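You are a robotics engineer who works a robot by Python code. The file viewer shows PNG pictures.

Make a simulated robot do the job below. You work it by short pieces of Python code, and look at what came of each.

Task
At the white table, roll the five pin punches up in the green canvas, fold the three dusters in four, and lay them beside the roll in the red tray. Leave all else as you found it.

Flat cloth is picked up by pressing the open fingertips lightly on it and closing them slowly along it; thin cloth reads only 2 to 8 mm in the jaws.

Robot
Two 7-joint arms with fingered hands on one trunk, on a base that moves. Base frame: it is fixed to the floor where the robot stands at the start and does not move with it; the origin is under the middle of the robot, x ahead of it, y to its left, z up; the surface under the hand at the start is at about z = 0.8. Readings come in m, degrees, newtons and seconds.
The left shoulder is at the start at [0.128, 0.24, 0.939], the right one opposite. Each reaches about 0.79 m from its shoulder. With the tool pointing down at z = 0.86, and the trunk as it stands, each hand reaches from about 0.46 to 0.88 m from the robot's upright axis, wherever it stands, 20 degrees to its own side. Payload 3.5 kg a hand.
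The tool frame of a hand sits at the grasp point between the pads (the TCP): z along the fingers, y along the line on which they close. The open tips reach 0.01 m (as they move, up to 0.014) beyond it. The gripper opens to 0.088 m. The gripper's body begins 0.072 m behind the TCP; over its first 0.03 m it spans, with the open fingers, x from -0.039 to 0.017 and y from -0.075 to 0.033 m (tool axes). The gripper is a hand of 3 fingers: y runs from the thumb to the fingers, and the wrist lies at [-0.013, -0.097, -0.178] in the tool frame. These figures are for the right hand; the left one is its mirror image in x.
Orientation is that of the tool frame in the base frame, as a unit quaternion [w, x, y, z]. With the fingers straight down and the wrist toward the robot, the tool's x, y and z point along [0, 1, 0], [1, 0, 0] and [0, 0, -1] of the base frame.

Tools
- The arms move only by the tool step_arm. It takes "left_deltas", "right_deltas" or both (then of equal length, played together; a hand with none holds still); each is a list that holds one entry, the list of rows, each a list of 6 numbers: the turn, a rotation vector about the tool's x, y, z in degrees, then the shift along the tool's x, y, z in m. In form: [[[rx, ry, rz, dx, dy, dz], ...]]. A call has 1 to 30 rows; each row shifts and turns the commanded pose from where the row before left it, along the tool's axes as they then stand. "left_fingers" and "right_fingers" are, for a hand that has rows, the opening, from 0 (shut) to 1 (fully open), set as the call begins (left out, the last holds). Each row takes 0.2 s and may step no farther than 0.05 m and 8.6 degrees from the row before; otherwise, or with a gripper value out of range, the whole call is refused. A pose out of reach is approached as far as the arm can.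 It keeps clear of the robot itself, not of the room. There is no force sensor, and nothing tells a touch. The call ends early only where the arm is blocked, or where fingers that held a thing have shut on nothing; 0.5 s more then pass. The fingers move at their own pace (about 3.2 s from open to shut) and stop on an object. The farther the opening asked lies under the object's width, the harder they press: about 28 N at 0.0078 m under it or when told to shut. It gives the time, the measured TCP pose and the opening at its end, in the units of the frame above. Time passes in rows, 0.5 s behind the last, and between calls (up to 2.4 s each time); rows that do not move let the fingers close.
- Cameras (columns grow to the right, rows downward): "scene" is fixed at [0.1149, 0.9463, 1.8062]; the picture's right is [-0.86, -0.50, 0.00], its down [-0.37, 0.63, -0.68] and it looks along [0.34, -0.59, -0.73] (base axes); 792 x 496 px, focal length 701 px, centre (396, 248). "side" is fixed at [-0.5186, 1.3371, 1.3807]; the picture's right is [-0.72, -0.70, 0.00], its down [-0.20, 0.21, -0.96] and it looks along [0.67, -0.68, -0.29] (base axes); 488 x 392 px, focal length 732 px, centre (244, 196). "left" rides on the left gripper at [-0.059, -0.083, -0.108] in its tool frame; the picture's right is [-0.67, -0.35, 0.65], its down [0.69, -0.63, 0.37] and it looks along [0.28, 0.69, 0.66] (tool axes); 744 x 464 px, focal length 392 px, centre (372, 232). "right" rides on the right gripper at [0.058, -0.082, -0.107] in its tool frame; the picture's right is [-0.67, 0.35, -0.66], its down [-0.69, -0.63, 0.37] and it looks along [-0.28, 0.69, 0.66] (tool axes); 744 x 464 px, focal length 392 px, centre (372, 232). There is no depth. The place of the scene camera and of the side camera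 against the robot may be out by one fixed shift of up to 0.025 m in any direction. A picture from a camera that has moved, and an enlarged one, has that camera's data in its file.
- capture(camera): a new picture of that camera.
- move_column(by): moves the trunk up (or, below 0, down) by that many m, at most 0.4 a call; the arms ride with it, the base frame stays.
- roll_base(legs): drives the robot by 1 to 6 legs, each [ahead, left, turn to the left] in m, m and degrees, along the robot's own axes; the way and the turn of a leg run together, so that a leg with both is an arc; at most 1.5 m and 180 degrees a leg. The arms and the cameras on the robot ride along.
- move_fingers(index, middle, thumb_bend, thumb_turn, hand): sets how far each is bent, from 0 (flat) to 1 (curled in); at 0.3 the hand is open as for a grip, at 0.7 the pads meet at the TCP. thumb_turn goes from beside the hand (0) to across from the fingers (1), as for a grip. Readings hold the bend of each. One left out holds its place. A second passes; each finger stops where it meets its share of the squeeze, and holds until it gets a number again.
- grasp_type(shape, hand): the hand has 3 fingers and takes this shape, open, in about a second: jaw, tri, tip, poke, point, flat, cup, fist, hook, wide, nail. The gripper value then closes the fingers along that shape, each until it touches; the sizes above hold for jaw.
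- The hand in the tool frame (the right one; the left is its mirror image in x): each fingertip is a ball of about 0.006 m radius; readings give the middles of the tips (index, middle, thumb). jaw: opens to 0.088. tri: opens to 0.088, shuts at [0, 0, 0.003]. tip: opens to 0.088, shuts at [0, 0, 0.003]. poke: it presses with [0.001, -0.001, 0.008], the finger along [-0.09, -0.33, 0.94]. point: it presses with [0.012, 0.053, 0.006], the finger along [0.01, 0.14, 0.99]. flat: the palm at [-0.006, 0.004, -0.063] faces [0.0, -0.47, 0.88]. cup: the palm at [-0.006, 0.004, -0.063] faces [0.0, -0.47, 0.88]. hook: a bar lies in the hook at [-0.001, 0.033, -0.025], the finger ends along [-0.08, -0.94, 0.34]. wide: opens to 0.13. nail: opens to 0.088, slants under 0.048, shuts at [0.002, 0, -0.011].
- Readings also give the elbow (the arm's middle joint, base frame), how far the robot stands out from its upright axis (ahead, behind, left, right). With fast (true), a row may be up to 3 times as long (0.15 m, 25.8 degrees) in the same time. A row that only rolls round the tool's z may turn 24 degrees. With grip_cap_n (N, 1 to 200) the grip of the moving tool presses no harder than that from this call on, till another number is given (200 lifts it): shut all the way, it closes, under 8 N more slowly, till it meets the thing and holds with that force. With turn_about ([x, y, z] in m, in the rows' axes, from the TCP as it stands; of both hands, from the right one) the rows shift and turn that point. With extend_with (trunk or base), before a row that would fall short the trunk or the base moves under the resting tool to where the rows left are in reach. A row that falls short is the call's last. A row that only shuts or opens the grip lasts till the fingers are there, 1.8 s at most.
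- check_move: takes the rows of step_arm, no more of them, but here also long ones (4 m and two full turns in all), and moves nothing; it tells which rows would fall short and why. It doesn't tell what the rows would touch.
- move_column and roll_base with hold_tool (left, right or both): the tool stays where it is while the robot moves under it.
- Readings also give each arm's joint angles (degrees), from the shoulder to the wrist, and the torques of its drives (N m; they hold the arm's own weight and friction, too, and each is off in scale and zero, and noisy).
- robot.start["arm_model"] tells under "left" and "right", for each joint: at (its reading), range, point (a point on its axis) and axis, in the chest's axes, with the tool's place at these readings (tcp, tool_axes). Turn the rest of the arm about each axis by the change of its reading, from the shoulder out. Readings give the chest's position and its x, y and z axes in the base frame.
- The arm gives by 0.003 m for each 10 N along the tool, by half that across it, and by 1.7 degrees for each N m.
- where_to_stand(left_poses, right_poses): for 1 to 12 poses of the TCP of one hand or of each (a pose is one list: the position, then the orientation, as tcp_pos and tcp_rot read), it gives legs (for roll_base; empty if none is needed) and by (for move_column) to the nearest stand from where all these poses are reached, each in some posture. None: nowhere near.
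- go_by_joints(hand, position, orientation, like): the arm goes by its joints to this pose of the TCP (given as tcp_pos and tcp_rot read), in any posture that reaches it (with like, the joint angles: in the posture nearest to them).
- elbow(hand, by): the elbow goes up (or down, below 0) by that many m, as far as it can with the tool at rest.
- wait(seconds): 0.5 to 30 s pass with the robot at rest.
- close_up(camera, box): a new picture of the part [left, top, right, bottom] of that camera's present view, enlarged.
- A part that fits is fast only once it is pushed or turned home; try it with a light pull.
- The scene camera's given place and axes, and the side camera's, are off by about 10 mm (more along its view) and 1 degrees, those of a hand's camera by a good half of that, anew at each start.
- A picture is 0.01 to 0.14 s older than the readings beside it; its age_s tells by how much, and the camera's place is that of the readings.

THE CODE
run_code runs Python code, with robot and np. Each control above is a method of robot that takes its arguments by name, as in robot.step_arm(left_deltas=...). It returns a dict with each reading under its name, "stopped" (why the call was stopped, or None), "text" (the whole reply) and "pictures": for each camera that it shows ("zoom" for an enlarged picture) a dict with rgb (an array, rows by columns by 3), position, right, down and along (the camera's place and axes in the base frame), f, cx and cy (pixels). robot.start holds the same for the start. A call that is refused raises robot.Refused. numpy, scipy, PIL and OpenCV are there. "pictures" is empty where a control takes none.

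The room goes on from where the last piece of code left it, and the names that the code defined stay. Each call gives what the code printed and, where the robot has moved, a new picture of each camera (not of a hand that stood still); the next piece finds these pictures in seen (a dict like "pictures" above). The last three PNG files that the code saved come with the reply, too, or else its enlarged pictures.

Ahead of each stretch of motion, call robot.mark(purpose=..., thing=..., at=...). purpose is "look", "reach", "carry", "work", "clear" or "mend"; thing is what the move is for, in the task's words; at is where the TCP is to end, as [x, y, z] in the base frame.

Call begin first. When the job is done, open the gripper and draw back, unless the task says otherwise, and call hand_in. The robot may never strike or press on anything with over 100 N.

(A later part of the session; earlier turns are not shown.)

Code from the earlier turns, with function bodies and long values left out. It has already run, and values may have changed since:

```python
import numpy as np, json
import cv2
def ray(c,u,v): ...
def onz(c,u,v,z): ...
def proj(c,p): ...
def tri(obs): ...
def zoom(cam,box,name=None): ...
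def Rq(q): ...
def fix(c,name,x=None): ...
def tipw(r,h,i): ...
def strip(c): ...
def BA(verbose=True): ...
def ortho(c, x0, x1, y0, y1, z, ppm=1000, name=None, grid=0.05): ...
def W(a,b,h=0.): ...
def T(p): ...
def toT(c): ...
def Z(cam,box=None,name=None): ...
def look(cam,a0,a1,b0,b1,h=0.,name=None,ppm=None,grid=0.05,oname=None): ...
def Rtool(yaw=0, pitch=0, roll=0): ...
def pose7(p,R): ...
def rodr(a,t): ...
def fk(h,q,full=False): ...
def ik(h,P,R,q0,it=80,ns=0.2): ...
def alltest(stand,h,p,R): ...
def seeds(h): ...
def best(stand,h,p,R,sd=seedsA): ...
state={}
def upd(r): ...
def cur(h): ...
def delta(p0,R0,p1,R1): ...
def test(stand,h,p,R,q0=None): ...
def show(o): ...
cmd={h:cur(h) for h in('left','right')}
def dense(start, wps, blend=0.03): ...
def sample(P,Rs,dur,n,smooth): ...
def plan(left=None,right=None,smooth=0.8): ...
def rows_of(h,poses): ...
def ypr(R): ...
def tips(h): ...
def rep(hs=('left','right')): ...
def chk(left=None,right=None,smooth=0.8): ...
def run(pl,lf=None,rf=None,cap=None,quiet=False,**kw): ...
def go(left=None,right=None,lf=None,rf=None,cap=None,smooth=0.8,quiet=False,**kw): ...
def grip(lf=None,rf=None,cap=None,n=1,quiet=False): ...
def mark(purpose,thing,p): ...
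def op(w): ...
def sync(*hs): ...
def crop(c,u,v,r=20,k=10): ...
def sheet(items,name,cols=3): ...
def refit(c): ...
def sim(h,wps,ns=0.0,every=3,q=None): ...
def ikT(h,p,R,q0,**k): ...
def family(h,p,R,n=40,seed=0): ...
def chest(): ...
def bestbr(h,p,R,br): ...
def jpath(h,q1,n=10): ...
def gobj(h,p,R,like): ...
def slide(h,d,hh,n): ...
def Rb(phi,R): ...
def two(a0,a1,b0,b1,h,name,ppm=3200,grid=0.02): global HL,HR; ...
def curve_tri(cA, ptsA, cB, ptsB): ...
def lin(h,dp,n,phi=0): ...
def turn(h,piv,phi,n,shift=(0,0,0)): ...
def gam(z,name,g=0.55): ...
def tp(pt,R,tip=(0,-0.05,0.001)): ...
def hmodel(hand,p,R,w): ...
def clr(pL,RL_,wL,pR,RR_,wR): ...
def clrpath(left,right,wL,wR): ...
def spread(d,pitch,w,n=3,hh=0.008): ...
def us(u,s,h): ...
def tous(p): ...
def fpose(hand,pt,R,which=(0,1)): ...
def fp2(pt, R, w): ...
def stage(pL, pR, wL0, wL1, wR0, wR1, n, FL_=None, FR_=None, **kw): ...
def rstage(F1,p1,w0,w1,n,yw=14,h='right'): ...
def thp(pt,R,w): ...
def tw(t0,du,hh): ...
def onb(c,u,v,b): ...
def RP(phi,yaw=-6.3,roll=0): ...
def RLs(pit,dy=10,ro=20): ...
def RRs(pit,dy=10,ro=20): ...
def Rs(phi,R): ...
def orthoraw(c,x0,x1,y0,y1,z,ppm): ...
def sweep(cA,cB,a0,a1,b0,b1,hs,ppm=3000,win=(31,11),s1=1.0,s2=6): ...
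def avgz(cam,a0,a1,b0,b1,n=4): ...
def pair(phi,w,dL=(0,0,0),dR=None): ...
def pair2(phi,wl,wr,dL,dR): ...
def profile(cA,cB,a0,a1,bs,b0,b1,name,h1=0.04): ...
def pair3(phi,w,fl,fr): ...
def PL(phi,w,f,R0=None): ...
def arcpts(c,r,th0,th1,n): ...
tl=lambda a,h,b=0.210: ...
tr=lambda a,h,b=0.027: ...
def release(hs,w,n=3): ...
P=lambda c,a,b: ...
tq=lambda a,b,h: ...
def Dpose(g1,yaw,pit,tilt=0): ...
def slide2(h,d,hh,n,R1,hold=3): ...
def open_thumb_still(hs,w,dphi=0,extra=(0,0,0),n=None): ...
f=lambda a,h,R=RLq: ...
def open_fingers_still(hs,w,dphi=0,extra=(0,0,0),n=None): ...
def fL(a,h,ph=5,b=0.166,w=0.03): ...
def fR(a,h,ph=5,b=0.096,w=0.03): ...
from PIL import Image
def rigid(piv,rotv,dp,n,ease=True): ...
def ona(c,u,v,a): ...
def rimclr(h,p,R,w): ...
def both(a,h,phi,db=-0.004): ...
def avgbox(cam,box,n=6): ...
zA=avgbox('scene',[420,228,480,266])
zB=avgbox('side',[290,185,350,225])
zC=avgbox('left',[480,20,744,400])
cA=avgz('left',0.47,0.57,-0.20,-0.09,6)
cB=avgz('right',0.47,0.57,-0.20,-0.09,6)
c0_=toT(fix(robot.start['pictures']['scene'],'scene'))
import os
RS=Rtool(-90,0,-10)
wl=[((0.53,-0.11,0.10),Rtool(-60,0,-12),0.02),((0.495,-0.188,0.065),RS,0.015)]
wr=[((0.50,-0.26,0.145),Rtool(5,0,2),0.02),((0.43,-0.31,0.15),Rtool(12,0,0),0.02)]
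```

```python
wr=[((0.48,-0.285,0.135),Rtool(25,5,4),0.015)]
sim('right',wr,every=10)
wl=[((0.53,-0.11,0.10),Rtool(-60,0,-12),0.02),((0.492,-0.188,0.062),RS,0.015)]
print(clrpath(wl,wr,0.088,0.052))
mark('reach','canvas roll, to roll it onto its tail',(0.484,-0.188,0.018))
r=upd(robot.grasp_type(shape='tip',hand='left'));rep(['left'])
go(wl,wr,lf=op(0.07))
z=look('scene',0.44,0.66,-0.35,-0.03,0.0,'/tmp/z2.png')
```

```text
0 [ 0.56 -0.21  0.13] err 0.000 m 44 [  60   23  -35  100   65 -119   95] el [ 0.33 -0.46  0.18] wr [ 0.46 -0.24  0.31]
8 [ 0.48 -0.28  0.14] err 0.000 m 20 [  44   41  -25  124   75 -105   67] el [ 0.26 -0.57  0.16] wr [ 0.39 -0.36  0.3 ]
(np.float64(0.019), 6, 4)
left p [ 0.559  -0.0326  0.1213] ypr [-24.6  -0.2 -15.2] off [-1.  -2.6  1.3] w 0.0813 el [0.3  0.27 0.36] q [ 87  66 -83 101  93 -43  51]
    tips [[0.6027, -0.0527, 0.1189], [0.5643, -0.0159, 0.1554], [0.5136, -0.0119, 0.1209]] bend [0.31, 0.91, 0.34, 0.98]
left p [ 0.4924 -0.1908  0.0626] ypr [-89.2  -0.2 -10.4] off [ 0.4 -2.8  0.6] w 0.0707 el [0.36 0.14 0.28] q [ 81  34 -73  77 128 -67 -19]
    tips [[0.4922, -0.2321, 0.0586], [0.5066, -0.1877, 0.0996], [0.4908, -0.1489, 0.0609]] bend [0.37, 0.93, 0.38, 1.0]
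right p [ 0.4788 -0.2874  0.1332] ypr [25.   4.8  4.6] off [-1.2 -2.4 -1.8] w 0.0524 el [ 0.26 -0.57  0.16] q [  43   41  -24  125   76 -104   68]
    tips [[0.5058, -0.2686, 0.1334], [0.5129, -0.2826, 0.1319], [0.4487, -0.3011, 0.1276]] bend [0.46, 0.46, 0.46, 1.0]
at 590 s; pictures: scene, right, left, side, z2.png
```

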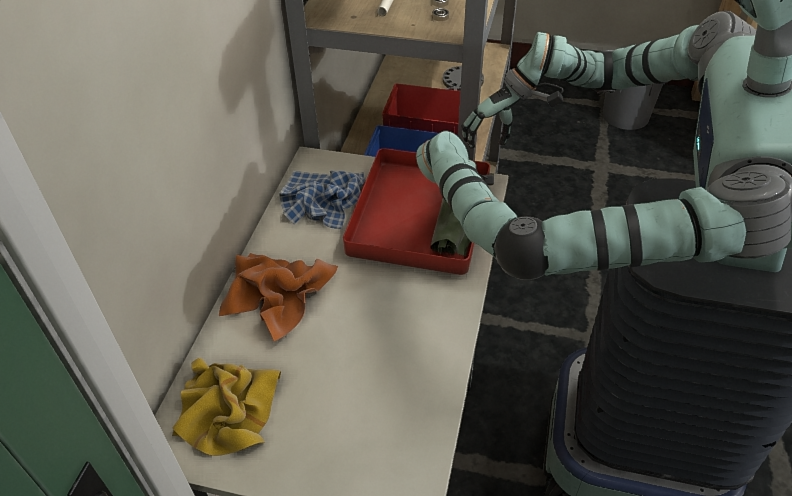

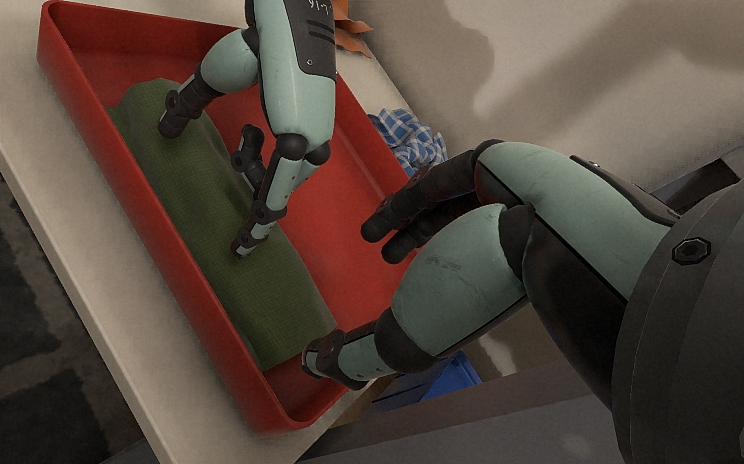

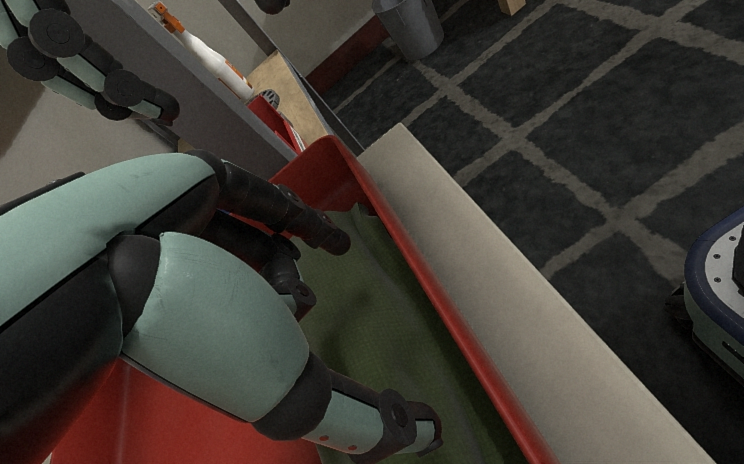

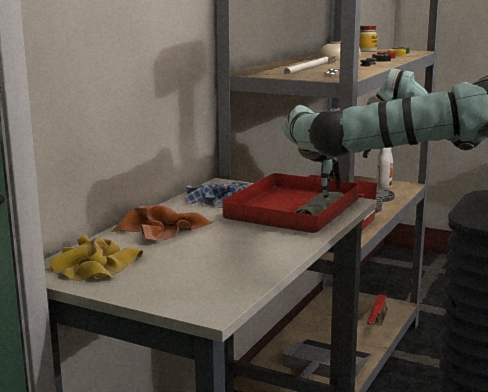

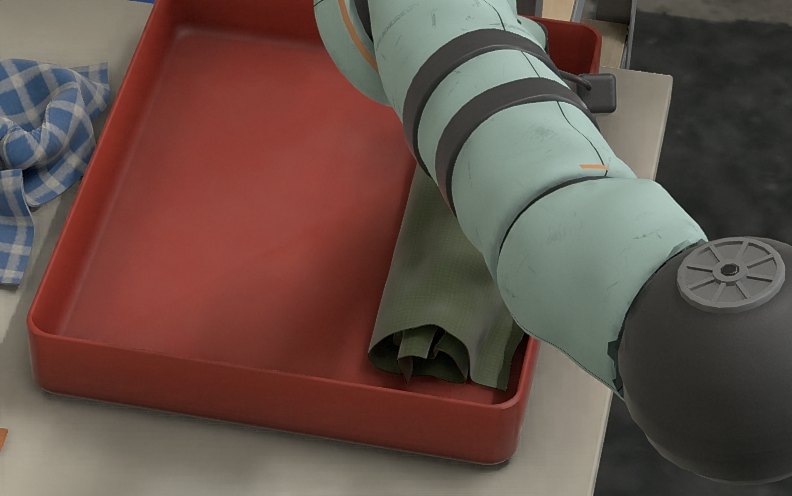

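```python
zl=avgbox('left',[260,170,620,464],4);gam(zl,'/tmp/z1.png',0.5)
a=ortho(zl,0.45,0.58,-0.33,-0.10,0.014,3600,None,0.01)
zr=avgbox('right',[60,50,400,420],4);gam(zr,'/tmp/z2.png',0.6)
b=ortho(zr,0.45,0.58,-0.33,-0.10,0.014,3600,None,0.01)
im=np.vstack([np.array(a),np.array(b)]);Image.fromarray((255*(im/255.)**0.75).astype('u1')).save('/tmp/o1.png')
print(zl['position'],zr['position'])
```

```text
code6:62: RuntimeWarning: invalid value encountered in power
  im=(255*(im/255.)**0.75).astype('u1')
code6:62: RuntimeWarning: invalid value encountered in cast
  im=(255*(im/255.)**0.75).astype('u1')
[ 0.4478 -0.1092  0.1757] [ 0.3644 -0.2869  0.247 ]
at 590 s; pictures: z1.png, z2.png, o1.png
```

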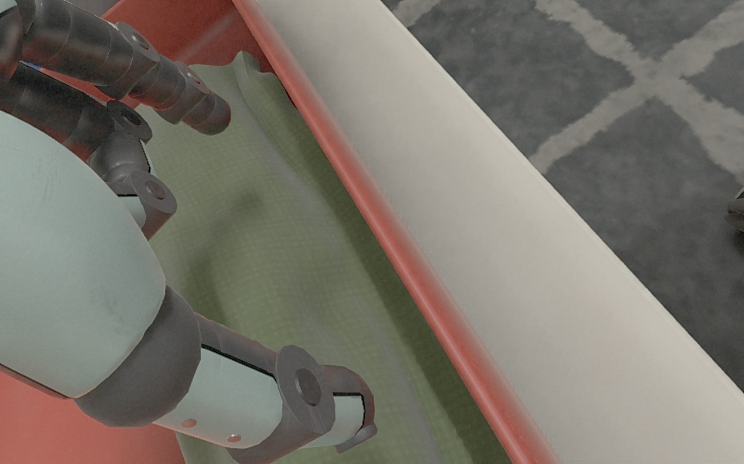

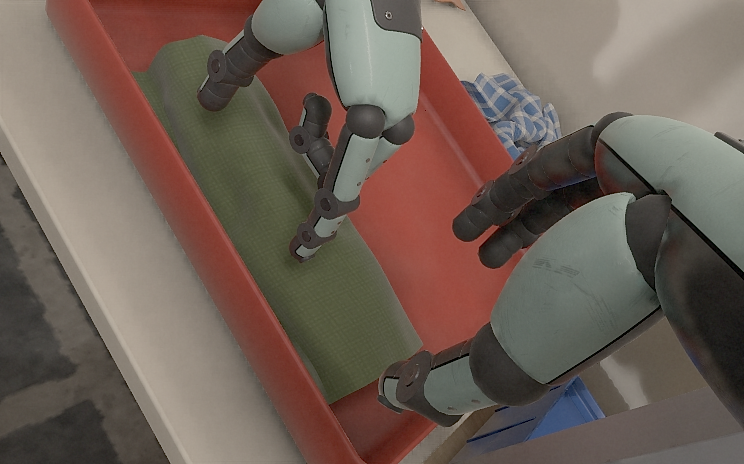

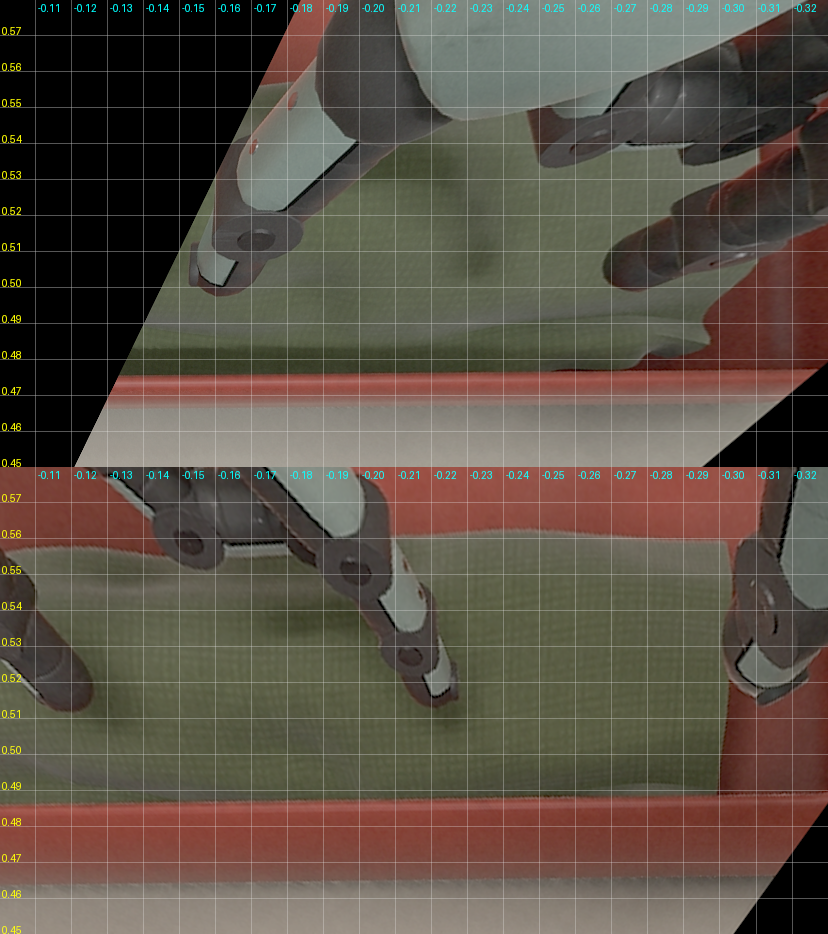

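```python
RS=Rtool(-90,1.6,-11)
mark('work','canvas roll',(0.52,-0.186,0.032))
wl=[((0.485,-0.186,0.035),RS,0.008),((0.4835,-0.186,0.0165),RS,0.004),((0.495,-0.186,0.0225),RS,0.0025),((0.518,-0.186,0.031),RS,0.0025)]
go(wl,smooth=0.6)
z=avgbox('scene',[415,205,490,270],3);gam(z,'/tmp/z2.png',0.6)
zl=avgbox('left',[260,170,620,464],3);gam(zl,'/tmp/z1.png',0.5)
```

```text
left p [ 0.5175 -0.1886  0.0319] ypr [-89.7   1.3 -11.3] off [-0.5 -2.6  0.9] w 0.0703 el [0.36 0.11 0.25] q [ 78  28 -70  65 131 -71 -28]
    tips [[0.5169, -0.23, 0.0289], [0.5323, -0.1847, 0.0686], [0.5163, -0.1477, 0.0287]] bend [0.37, 0.93, 0.38, 1.0]
at 595 s; pictures: scene, left, side, z2.png, z1.png
```

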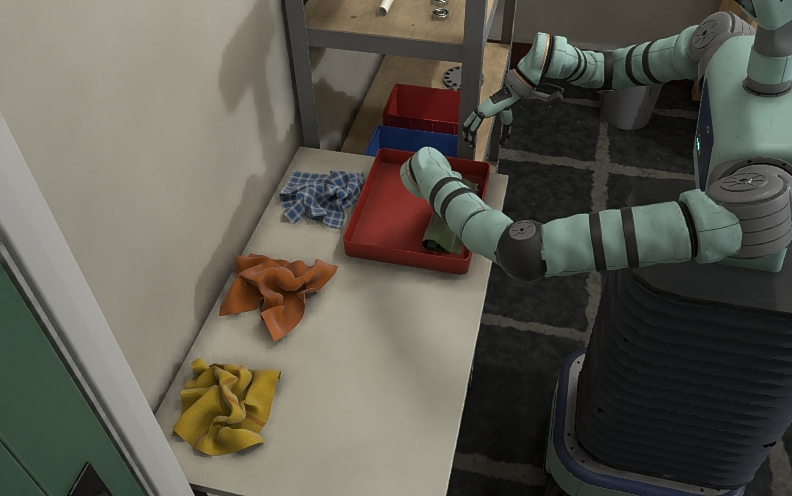

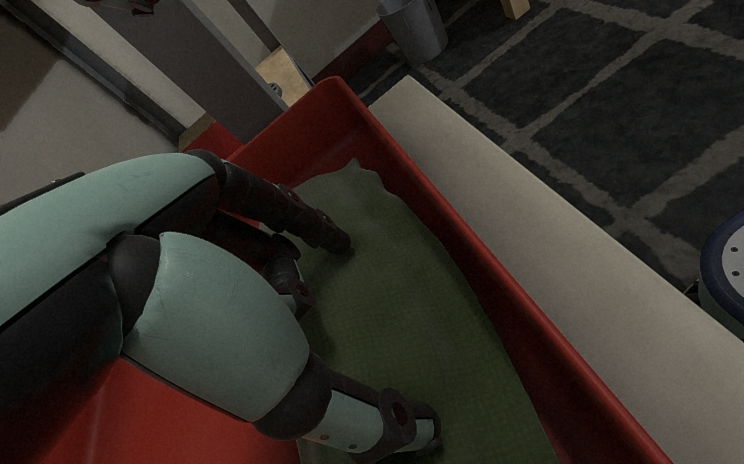

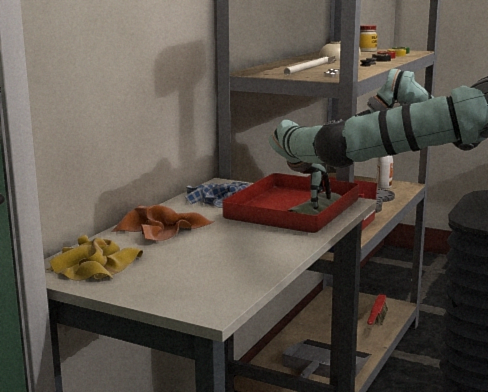

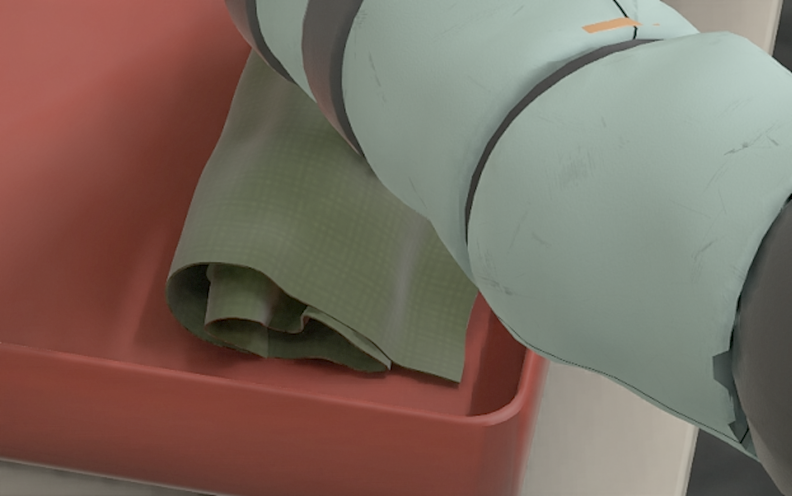

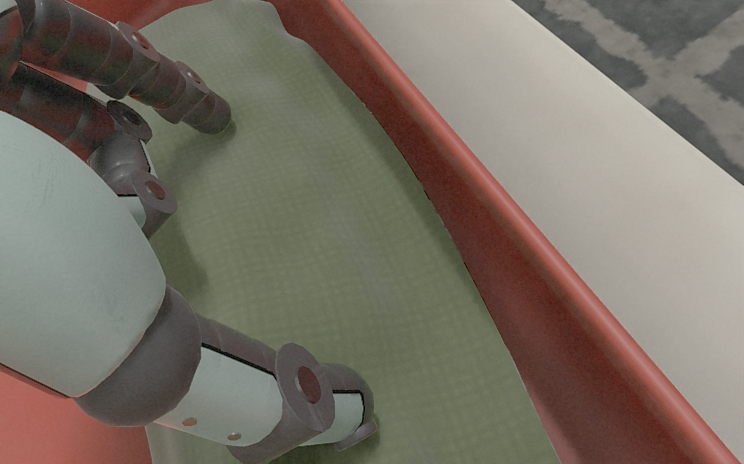

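```python
zl=avgbox('left',[240,130,620,464],4);zr=avgbox('right',[60,50,400,420],4);gam(zr,'/tmp/z2.png',0.6)
a=ortho(zl,0.45,0.60,-0.33,-0.07,0.006,3200,None,0.01);b=ortho(zr,0.45,0.60,-0.33,-0.07,0.014,3200,None,0.01)
im=np.vstack([np.array(a),np.array(b)]);Image.fromarray((255*(im/255.)**0.75).astype('u1')).save('/tmp/o1.png')
zB=avgbox('side',[280,175,350,230],4);gam(zB,'/tmp/z3.png',0.6)
for uv in[(168,285),(268,358),(388,372),(460,381),(208,322)]: print(uv,np.round(onz(z,*uv,0.005),3),onb(z,*uv,-0.085))
```

```text
(168, 285) [ 0.572 -0.106  0.005] [ 0.5672 -0.085   0.027 ]
(268, 358) [ 0.54  -0.086  0.005] [ 0.5402 -0.085   0.0062]
(388, 372) [ 0.509 -0.088  0.005] [ 0.5087 -0.085   0.0086]
(460, 381) [ 0.49  -0.09   0.005] [ 0.4898 -0.085   0.0099]
(208, 322) [ 0.558 -0.095  0.005] [ 0.5564 -0.085   0.0158]
at 595 s; pictures: z2.png, o1.png, z3.png
```

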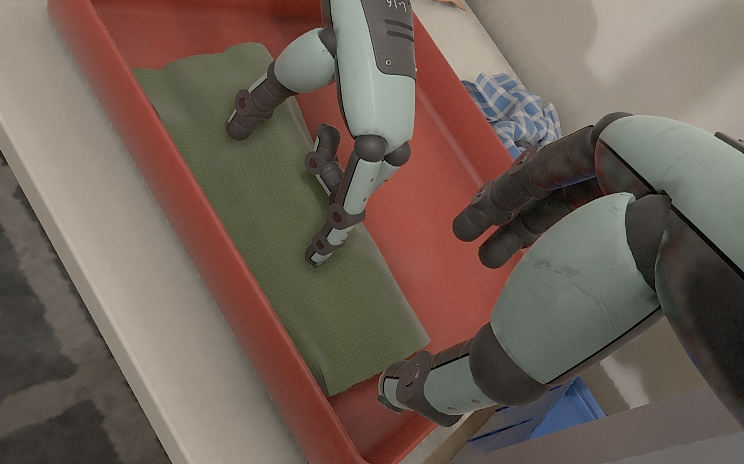

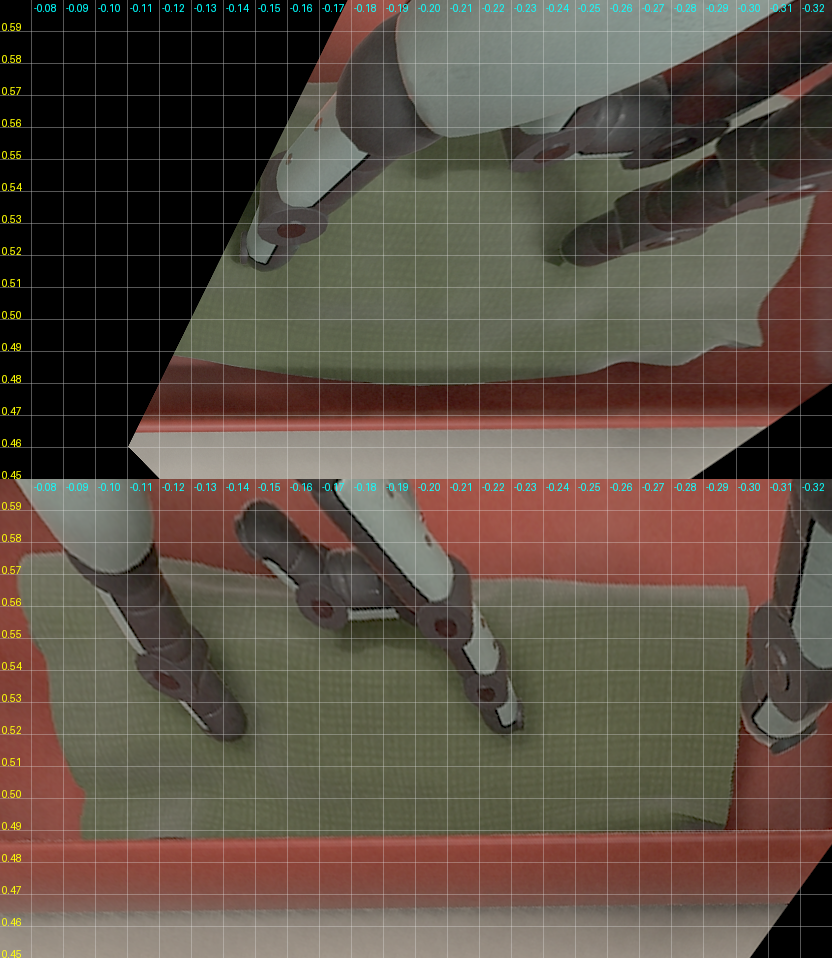

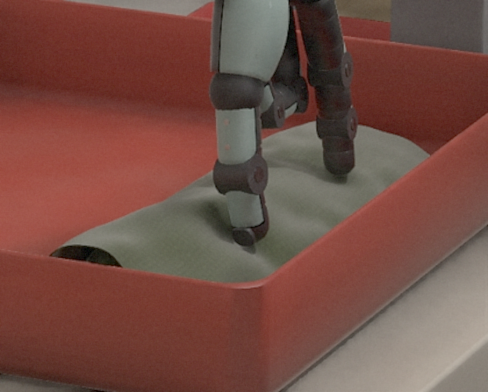

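```python
zA=avgbox('scene',[414,228,474,266],10);gam(zA,'/tmp/z1.png',0.42)
zB=avgbox('side',[282,196,322,226],10);gam(zB,'/tmp/z2.png',0.42)
print(zA['position'],zB['position'])
```

```text
[0.3725 0.862  1.0128] [-0.1268  1.4209  0.5683]
at 595 s; pictures: z1.png, z2.png
```

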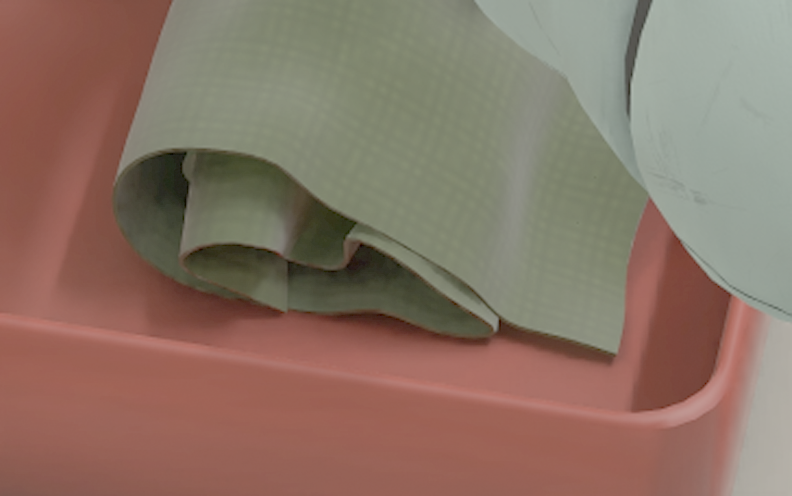

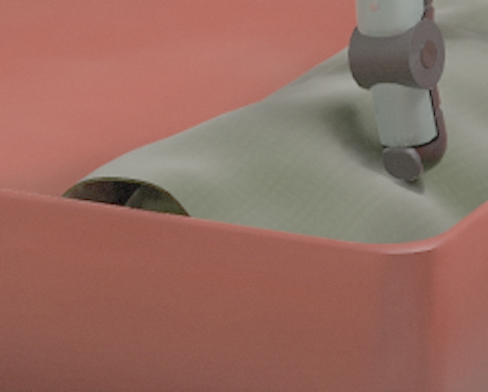

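```python
zB=avgbox('side',[280,175,350,230],6);gam(zB,'/tmp/z3.png',0.6)
im=zB['rgb'];g=(im[...,1]-im[...,0]*0.8)
for u in range(70,420,25):
    col=cv2.GaussianBlur(g.astype('f4'),(0,0),1.0)[:,u]
    vs=[v for v in range(110,280) if col[v]>3 and col[v+3]>3 and col[v-4]<0]
    if vs:
        v=vs[0];print(u,v,[np.round(ona(zB,u,v,a)[1:],3) for a in (0.52,0.535,0.55,0.56)])
zs=avgbox('scene',[405,175,490,266],4)
ortho(zs,0.45,0.60,-0.33,-0.07,0.014,3200,'/tmp/o1.png',0.01);
```

```text
70 241 [array([-0.006,  0.063]), array([-0.039,  0.051]), array([-0.072,  0.039]), array([-0.094,  0.031])]
95 229 [array([-0.025,  0.061]), array([-0.059,  0.049]), array([-0.092,  0.038]), array([-0.114,  0.03 ])]
120 219 [array([-0.045,  0.059]), array([-0.079,  0.047]), array([-0.113,  0.035]), array([-0.136,  0.027])]
145 209 [array([-0.065,  0.057]), array([-0.1  ,  0.045]), array([-0.134,  0.033]), array([-0.157,  0.025])]
170 199 [array([-0.086,  0.054]), array([-0.121,  0.042]), array([-0.156,  0.03 ]), array([-0.179,  0.022])]
195 183 [array([-0.107,  0.054]), array([-0.143,  0.042]), array([-0.178,  0.03 ]), array([-0.202,  0.022])]
220 110 [array([-0.128,  0.074]), array([-0.164,  0.063]), array([-0.2  ,  0.051]), array([-0.224,  0.044])]
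245 110 [array([-0.15 ,  0.068]), array([-0.187,  0.057]), array([-0.223,  0.045]), array([-0.248,  0.038])]
270 137 [array([-0.174,  0.052]), array([-0.211,  0.04 ]), array([-0.248,  0.028]), array([-0.272,  0.021])]
295 128 [array([-0.197,  0.05 ]), array([-0.235,  0.037]), array([-0.272,  0.025]), array([-0.297,  0.017])]
370 128 [array([-0.271,  0.03 ]), array([-0.31 ,  0.017]), array([-0.349,  0.005]), array([-0.376, -0.004])]
395 136 [array([-0.297,  0.02 ]), array([-0.337,  0.007]), array([-0.377, -0.006]), array([-0.403, -0.014])]
at 595 s; pictures: z3.png, o1.png
```

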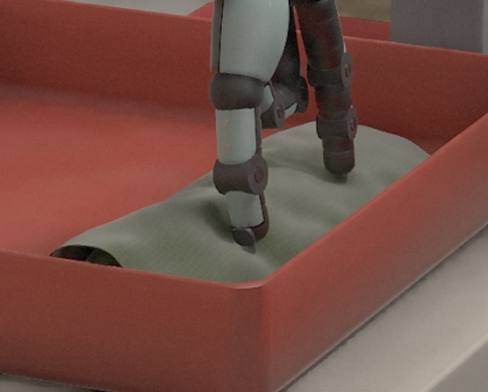

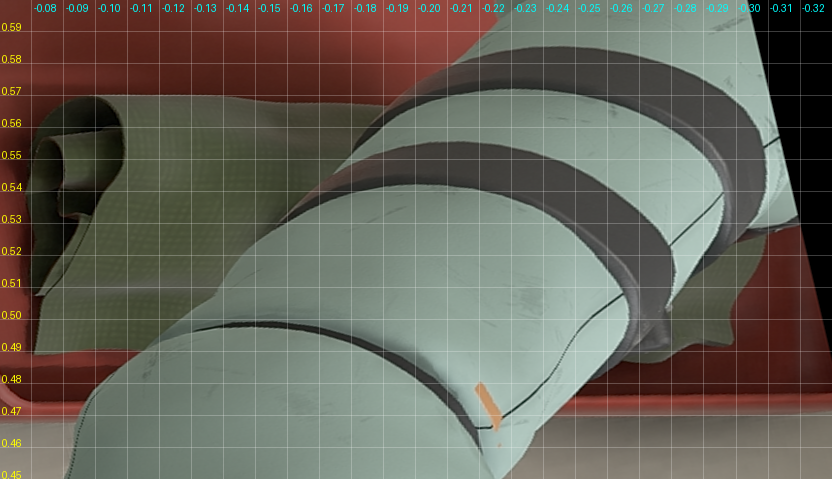

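```python
for yaw,roll in[(-90,0),(-90,15),(-75,0),(-75,10),(-60,0)]:
    R1=Rtool(yaw,0,roll);print(yaw,roll)
    sim('left',[((0.53,-0.19,0.08),Rtool(-90,0,-5),0.02),((0.60,-0.19,0.09),R1,0.02),((0.665,-0.19,0.02),R1,0.02)],every=100)
print(state['chest position'],T(state['chest position']))
```

```text
-90 0
0 [ 0.52 -0.19  0.04] err 0.000 m 33 [ 78  29 -70  64 131 -71 -29] el [0.36 0.11 0.26] wr [ 0.56 -0.09  0.21]
12 [ 0.66 -0.19  0.02] err 0.055 m 17 [ 84  10 -67  19 136 -75 -57] el [0.36 0.01 0.26] wr [ 0.63 -0.08  0.19]
-90 15
0 [ 0.52 -0.19  0.04] err 0.000 m 33 [ 78  29 -70  64 131 -71 -29] el [0.36 0.11 0.26] wr [ 0.56 -0.09  0.21]
12 [ 0.66 -0.19  0.02] err 0.008 m 3 [ 87   3 -57   5 125 -65 -75] el [ 0.35 -0.03  0.27] wr [ 0.62 -0.09  0.19]
-75 0
0 [ 0.52 -0.19  0.04] err 0.000 m 33 [ 78  29 -70  64 131 -71 -29] el [0.36 0.11 0.26] wr [ 0.56 -0.09  0.21]
12 [ 0.66 -0.19  0.02] err 0.031 m 2 [ 87   3 -62   4 131 -69 -53] el [ 0.35 -0.03  0.27] wr [ 0.62 -0.09  0.19]
-75 10
0 [ 0.52 -0.19  0.04] err 0.000 m 33 [ 78  29 -70  64 131 -71 -29] el [0.36 0.11 0.26] wr [ 0.56 -0.09  0.21]
12 [ 0.66 -0.19  0.02] err 0.000 m 15 [ 85   7 -63  17 118 -58 -51] el [ 0.36 -0.01  0.27] wr [ 0.62 -0.1   0.2 ]
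-60 0
0 [ 0.52 -0.19  0.04] err 0.000 m 33 [ 78  29 -70  64 131 -71 -29] el [0.36 0.11 0.26] wr [ 0.56 -0.09  0.21]
13 [ 0.66 -0.19  0.02] err 0.004 m 10 [ 87   5 -66  12 122 -58 -35] el [ 0.36 -0.02  0.27] wr [ 0.62 -0.1   0.2 ]
[0.0658, -0.1578, 1.1351] [ 0.0192 -0.1699  0.3351]
at 595 s; pictures: none, as the robot has not moved
```

```python
mark('mend','tail of the canvas roll',(0.489,-0.187,0.011))
RS=Rtool(-90,0.5,-8)
go([((0.513,-0.186,0.043),RS,0.005),((0.492,-0.186,0.052),RS,0.006)],lf=op(0.031))
c0={h:cmd[h] for h in cmd};m0={h:cur(h) for h in cmd}
r=upd(robot.roll_base(legs=[[0.065,0,0]],hold_tool='both'));print(r['stopped'])
sync('left','right');rep(['left','right'])
zl=avgbox('left',[240,130,620,464],3);zr=avgbox('right',[60,50,400,420],3)
a=ortho(zl,0.45,0.60,-0.33,-0.07,0.006,3200,None,0.01);b=ortho(zr,0.45,0.60,-0.33,-0.07,0.014,3200,None,0.01)
im=np.vstack([np.array(a),np.array(b)]);Image.fromarray((255*(im/255.)**0.75).astype('u1')).save('/tmp/o1.png')
zB=avgbox('side',[280,175,350,230],4);gam(zB,'/tmp/z3.png',0.6)
```

```text
left p [ 0.492  -0.1882  0.0534] ypr [-89.7   0.4  -8.3] off [ 0.  -2.2  1.4] w 0.03 el [0.36 0.14 0.27] q [ 80  35 -73  79 125 -64 -21]
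    tips [[0.4925, -0.2093, 0.0497], [0.5048, -0.1849, 0.0909], [0.4911, -0.1659, 0.0505]] bend [0.55, 0.93, 0.56, 1.0]
None
left p [ 0.4911 -0.1879  0.0537] ypr [-89.7   0.4  -8.3] off [0. 0. 0.] w 0.03 el [0.42 0.17 0.28] q [ 79  41 -76  97 115 -56  -9]
    tips [[0.4915, -0.2089, 0.05], [0.5039, -0.1845, 0.0912], [0.4902, -0.1655, 0.0508]] bend [0.55, 0.93, 0.56, 1.0]
right p [ 0.4776 -0.288   0.1334] ypr [25.   4.9  4.6] off [0. 0. 0.] w 0.0524 el [ 0.3  -0.59  0.16] q [  39   45  -26  139   77 -110   79]
    tips [[0.5046, -0.2692, 0.1336], [0.5117, -0.2831, 0.1321], [0.4475, -0.3016, 0.1277]] bend [0.46, 0.46, 0.46, 1.0]
at 599 s; pictures: scene, left, side, o1.png, z3.png
```

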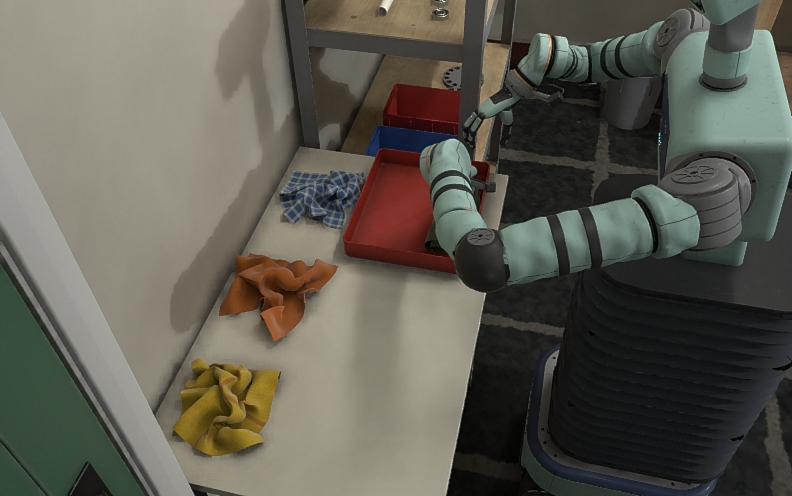

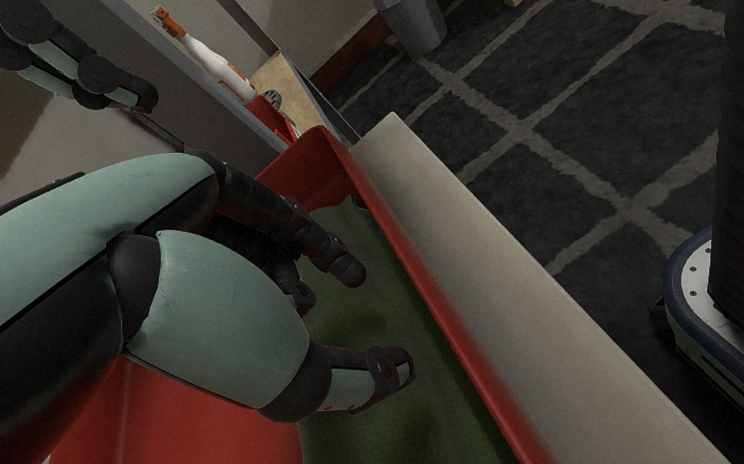

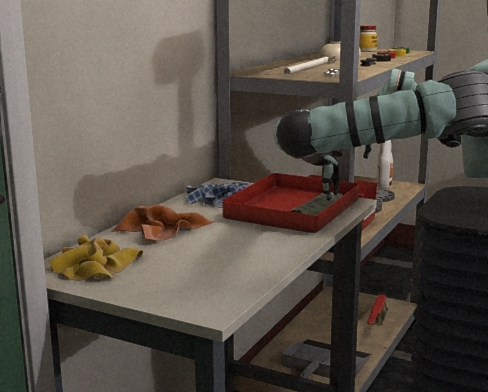

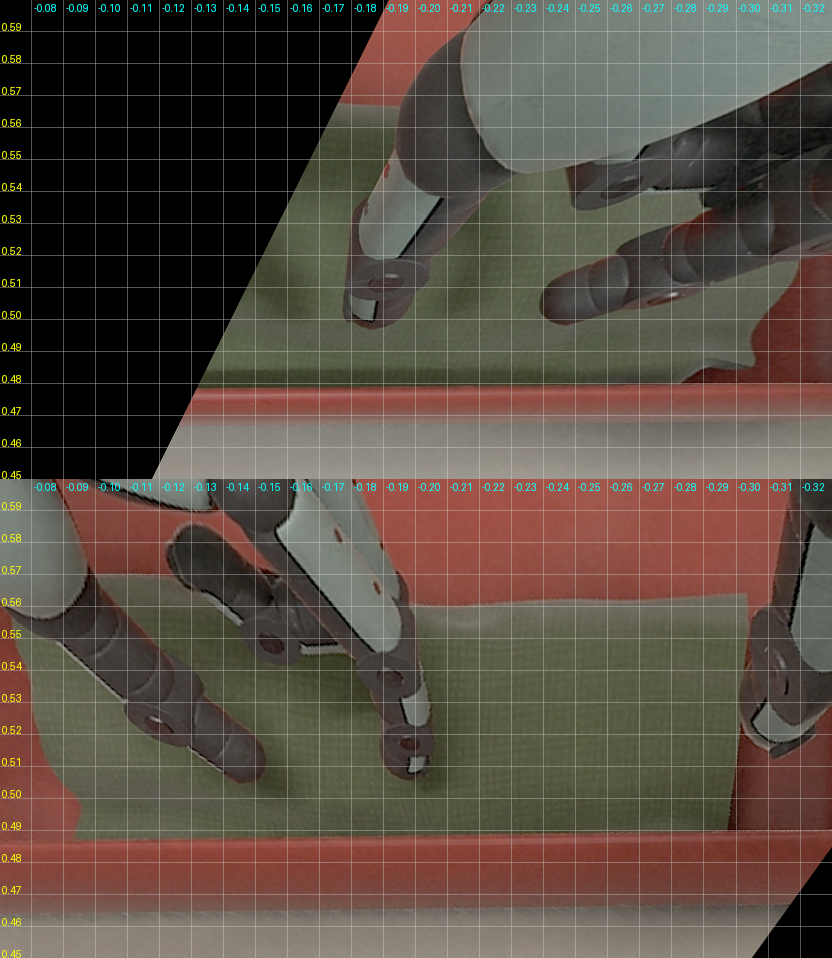

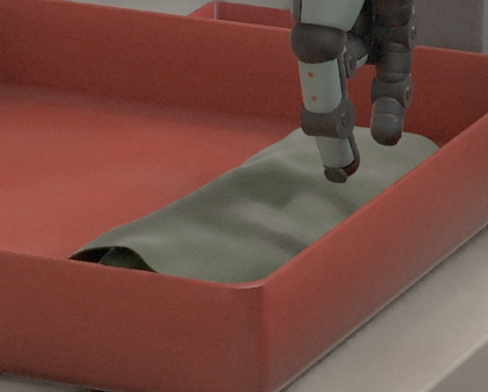

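```python
RS=Rtool(-90,0.9,-9)
go([((0.4875,-0.187,0.025),RS,0.008),((0.4872,-0.187,0.0118),RS,0.003)],smooth=0.6)
zl=avgbox('left',[240,130,620,464],2);gam(zl,'/tmp/z1.png',0.5)
```

```text
left p [ 0.4882 -0.1874  0.0142] ypr [-90.    0.7  -8.9] off [ 1.  -0.4  2.4] w 0.0304 el [0.41 0.17 0.25] q [ 74  38 -77  94 113 -55 -13]
    tips [[0.4885, -0.2085, 0.0106], [0.5014, -0.184, 0.0516], [0.4874, -0.1651, 0.0112]] bend [0.55, 0.93, 0.56, 1.0]
at 602 s; pictures: scene, left, side, z1.png
```

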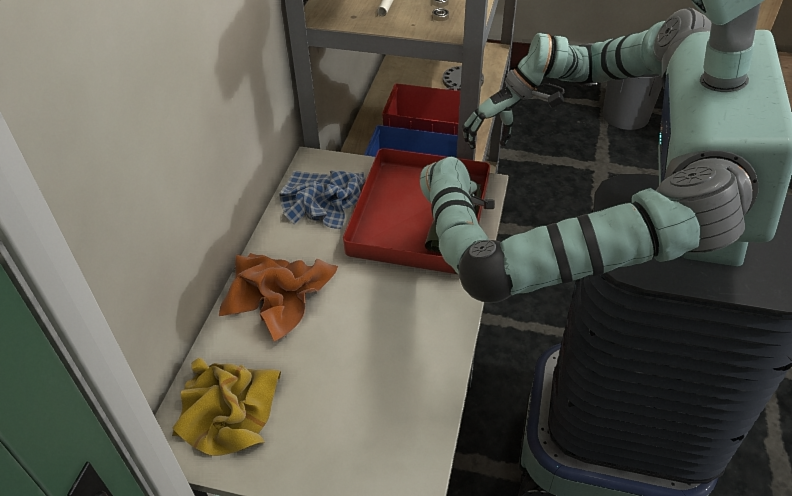

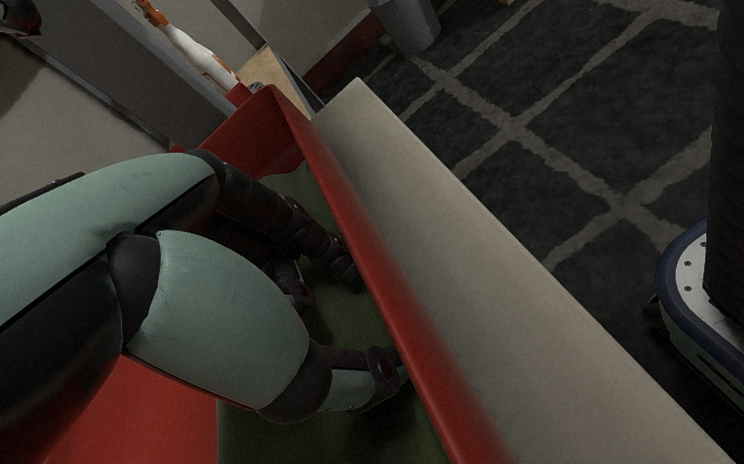

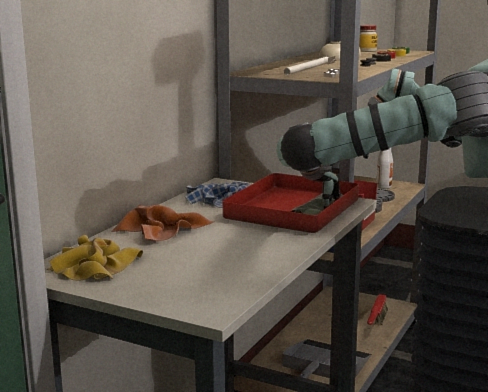

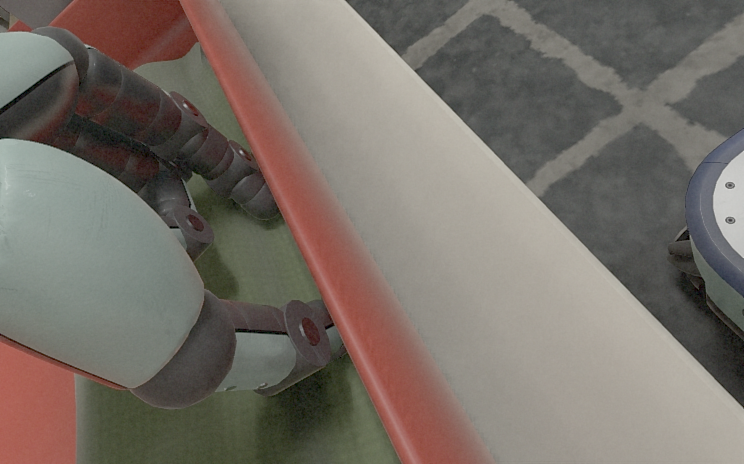

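```python
p,R=cmd['left']
run({'left':[(p+[0,0,0.0007],R)]*8},lf=0,cap=7)
go([((0.492,-0.187,0.03),RS,0.004),((0.508,-0.187,0.058),RS,0.006)])
zB=avgbox('side',[270,165,360,235],2);gam(zB,'/tmp/z3.png',0.6)
zr=avgbox('right',[60,50,400,420],2);gam(zr,'/tmp/z2.png',0.6)
```

```text
left p [ 0.4879 -0.1869  0.0146] ypr [-90.    0.8  -8.9] off [0.7 0.1 2.1] w 0.0 el [0.41 0.17 0.25] q [ 74  38 -77  94 113 -55 -13]
    tips [[0.4866, -0.1886, 0.0119], [0.5021, -0.1841, 0.061], [0.4878, -0.178, 0.0117]] bend [0.7, 1.0, 0.7, 1.0]
left p [ 0.5083 -0.1875  0.058 ] ypr [-90.1   0.8  -8.9] off [ 0.3 -0.5 -0. ] w 0.0 el [0.42 0.17 0.28] q [ 78  39 -74  93 119 -60 -12]
    tips [[0.5069, -0.1893, 0.0553], [0.5224, -0.1848, 0.1044], [0.5081, -0.1787, 0.0551]] bend [0.7, 1.0, 0.7, 1.0]
at 608 s; pictures: scene, left, side, z3.png, z2.png
```

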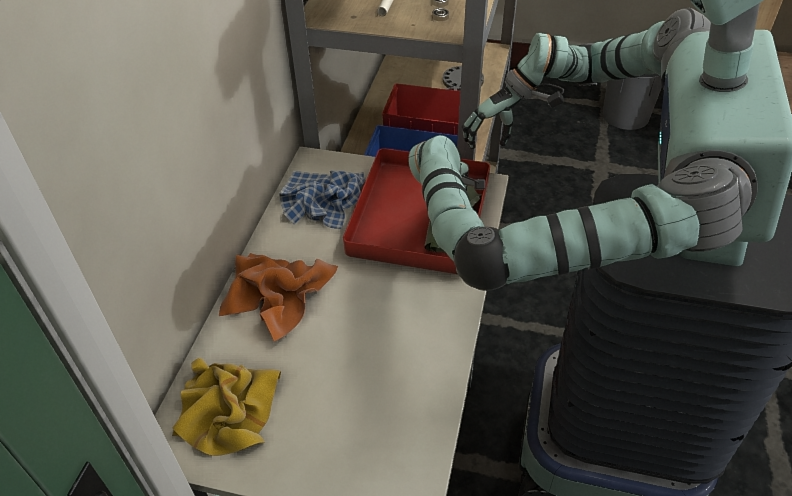

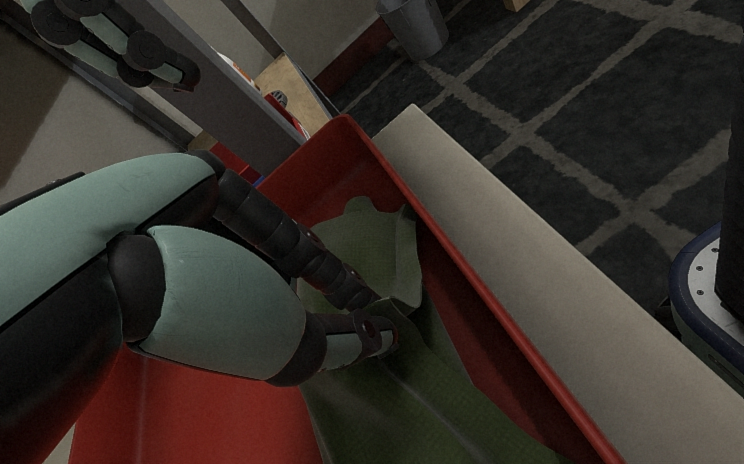

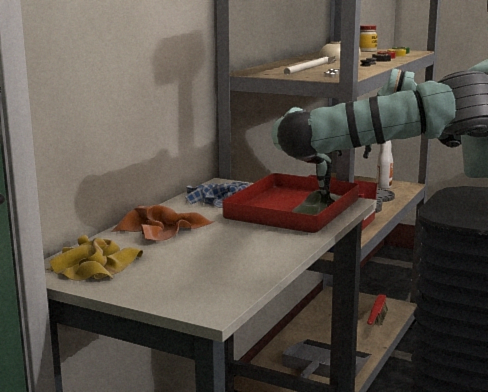

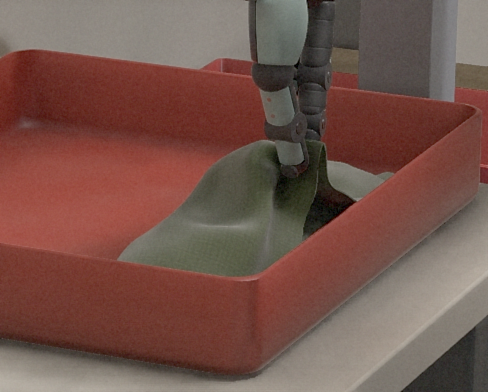

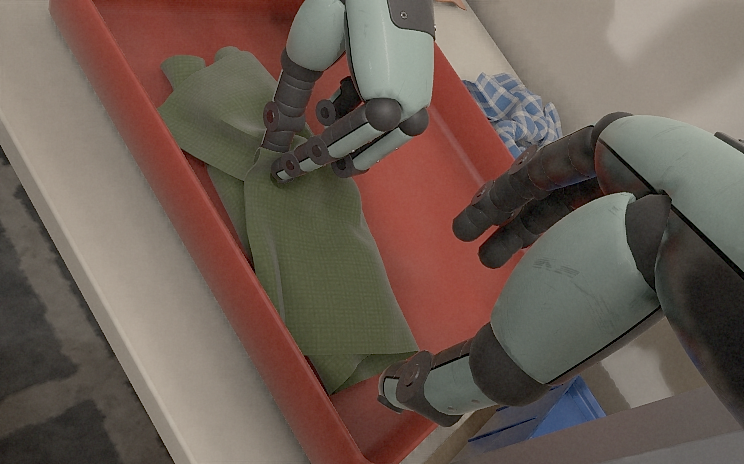

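```python
mark('mend','outer flap of the canvas',(0.662,-0.187,0.03))
wl=[((0.525,-0.187,0.088),Rtool(-90,1,-9),0.008),((0.562,-0.187,0.107),Rtool(-90,1,-9),0.009),((0.61,-0.187,0.094),Rtool(-88,1,-6),0.009),((0.645,-0.187,0.06),Rtool(-86,1,-2),0.009),((0.660,-0.187,0.03),Rtool(-85,1,0),0.007)]
chk(wl)
go(wl)
zB=avgbox('side',[235,160,360,235],2);gam(zB,'/tmp/z3.png',0.6)
zr=avgbox('right',[60,20,480,420],2);gam(zr,'/tmp/z2.png',0.6)
```

```text
27 rows: every row is in reach
left fingertips at the last pose, as now bent (base frame): [[0.686, 0.002, 0.827], [0.692, 0.01, 0.879], [0.683, 0.013, 0.827]]
left p [ 0.6609 -0.1872  0.03  ] ypr [-84.9   0.9  -0.1] off [ 0.9 -0.2 -0. ] w 0.0 el [0.43 0.08 0.26] q [ 80  22 -68  48 125 -66 -38]
    tips [[0.6602, -0.1902, 0.0269], [0.6675, -0.1837, 0.0781], [0.6604, -0.1784, 0.0271]] bend [0.7, 1.0, 0.7, 1.0]
at 614 s; pictures: scene, left, side, z3.png, z2.png
```

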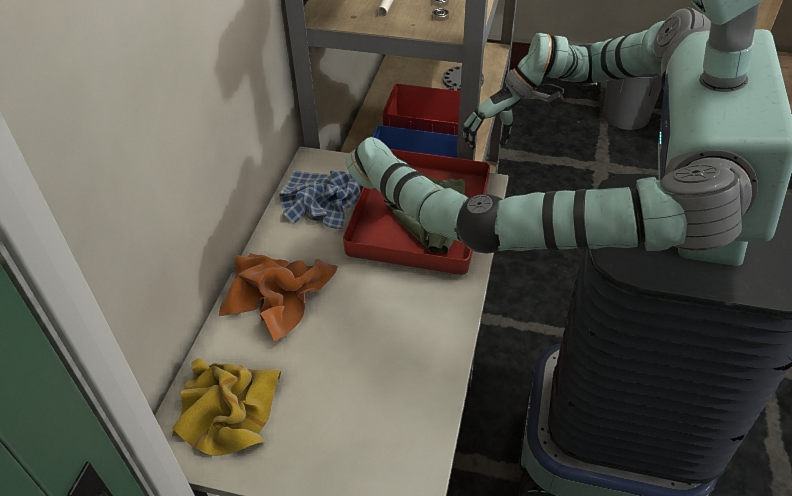

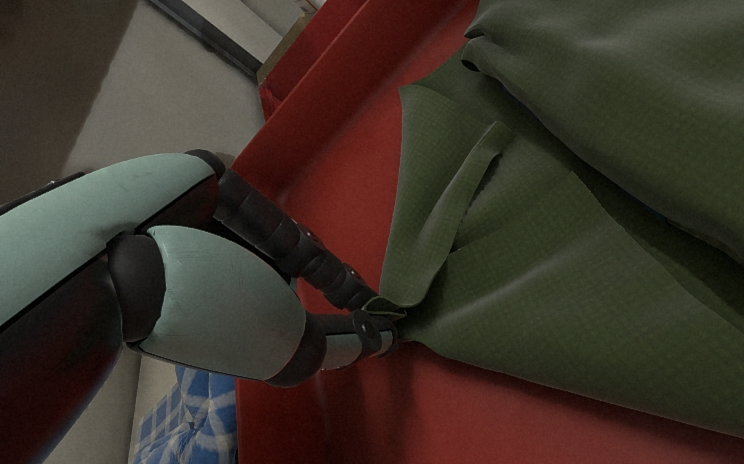

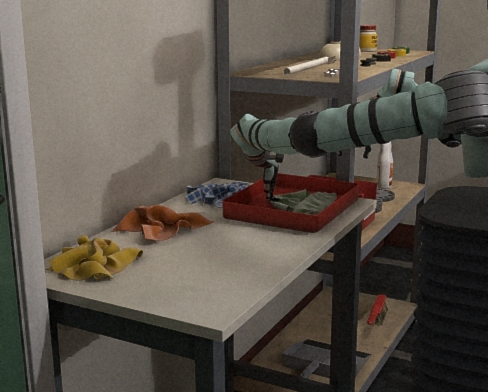

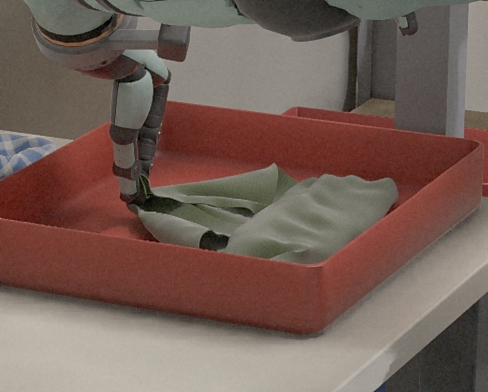

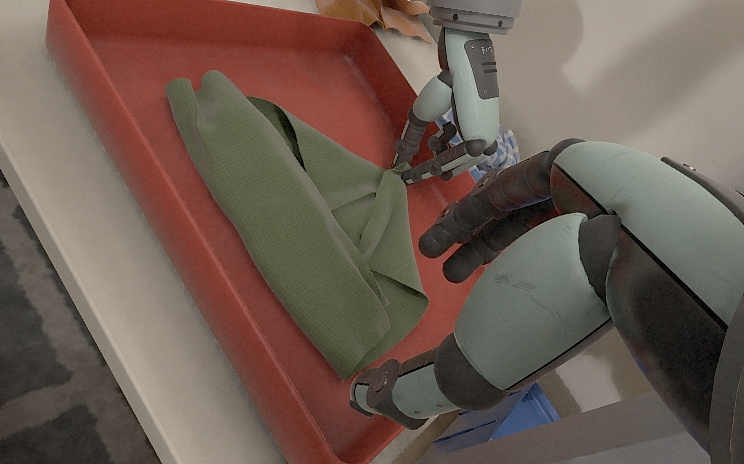

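```python
zl=avgbox('left',[440,0,744,300],6);gam(zl,'/tmp/z1.png',0.42)
zr=avgbox('right',[150,50,400,340],4)
zl2=avgbox('left',[340,0,744,464],4)
a=ortho(zl2,0.47,0.69,-0.33,-0.06,0.014,3000,None,0.01);b=ortho(zr,0.47,0.69,-0.33,-0.06,0.014,3000,None,0.01)
im=np.vstack([np.array(a),np.array(b)]);Image.fromarray((255*(im/255.)**0.75).astype('u1')).save('/tmp/o1.png')
zs=avgbox('scene',[380,160,490,266],4);gam(zs,'/tmp/z2.png',0.55)
```

```text
at 614 s; pictures: z1.png, o1.png, z2.png
```

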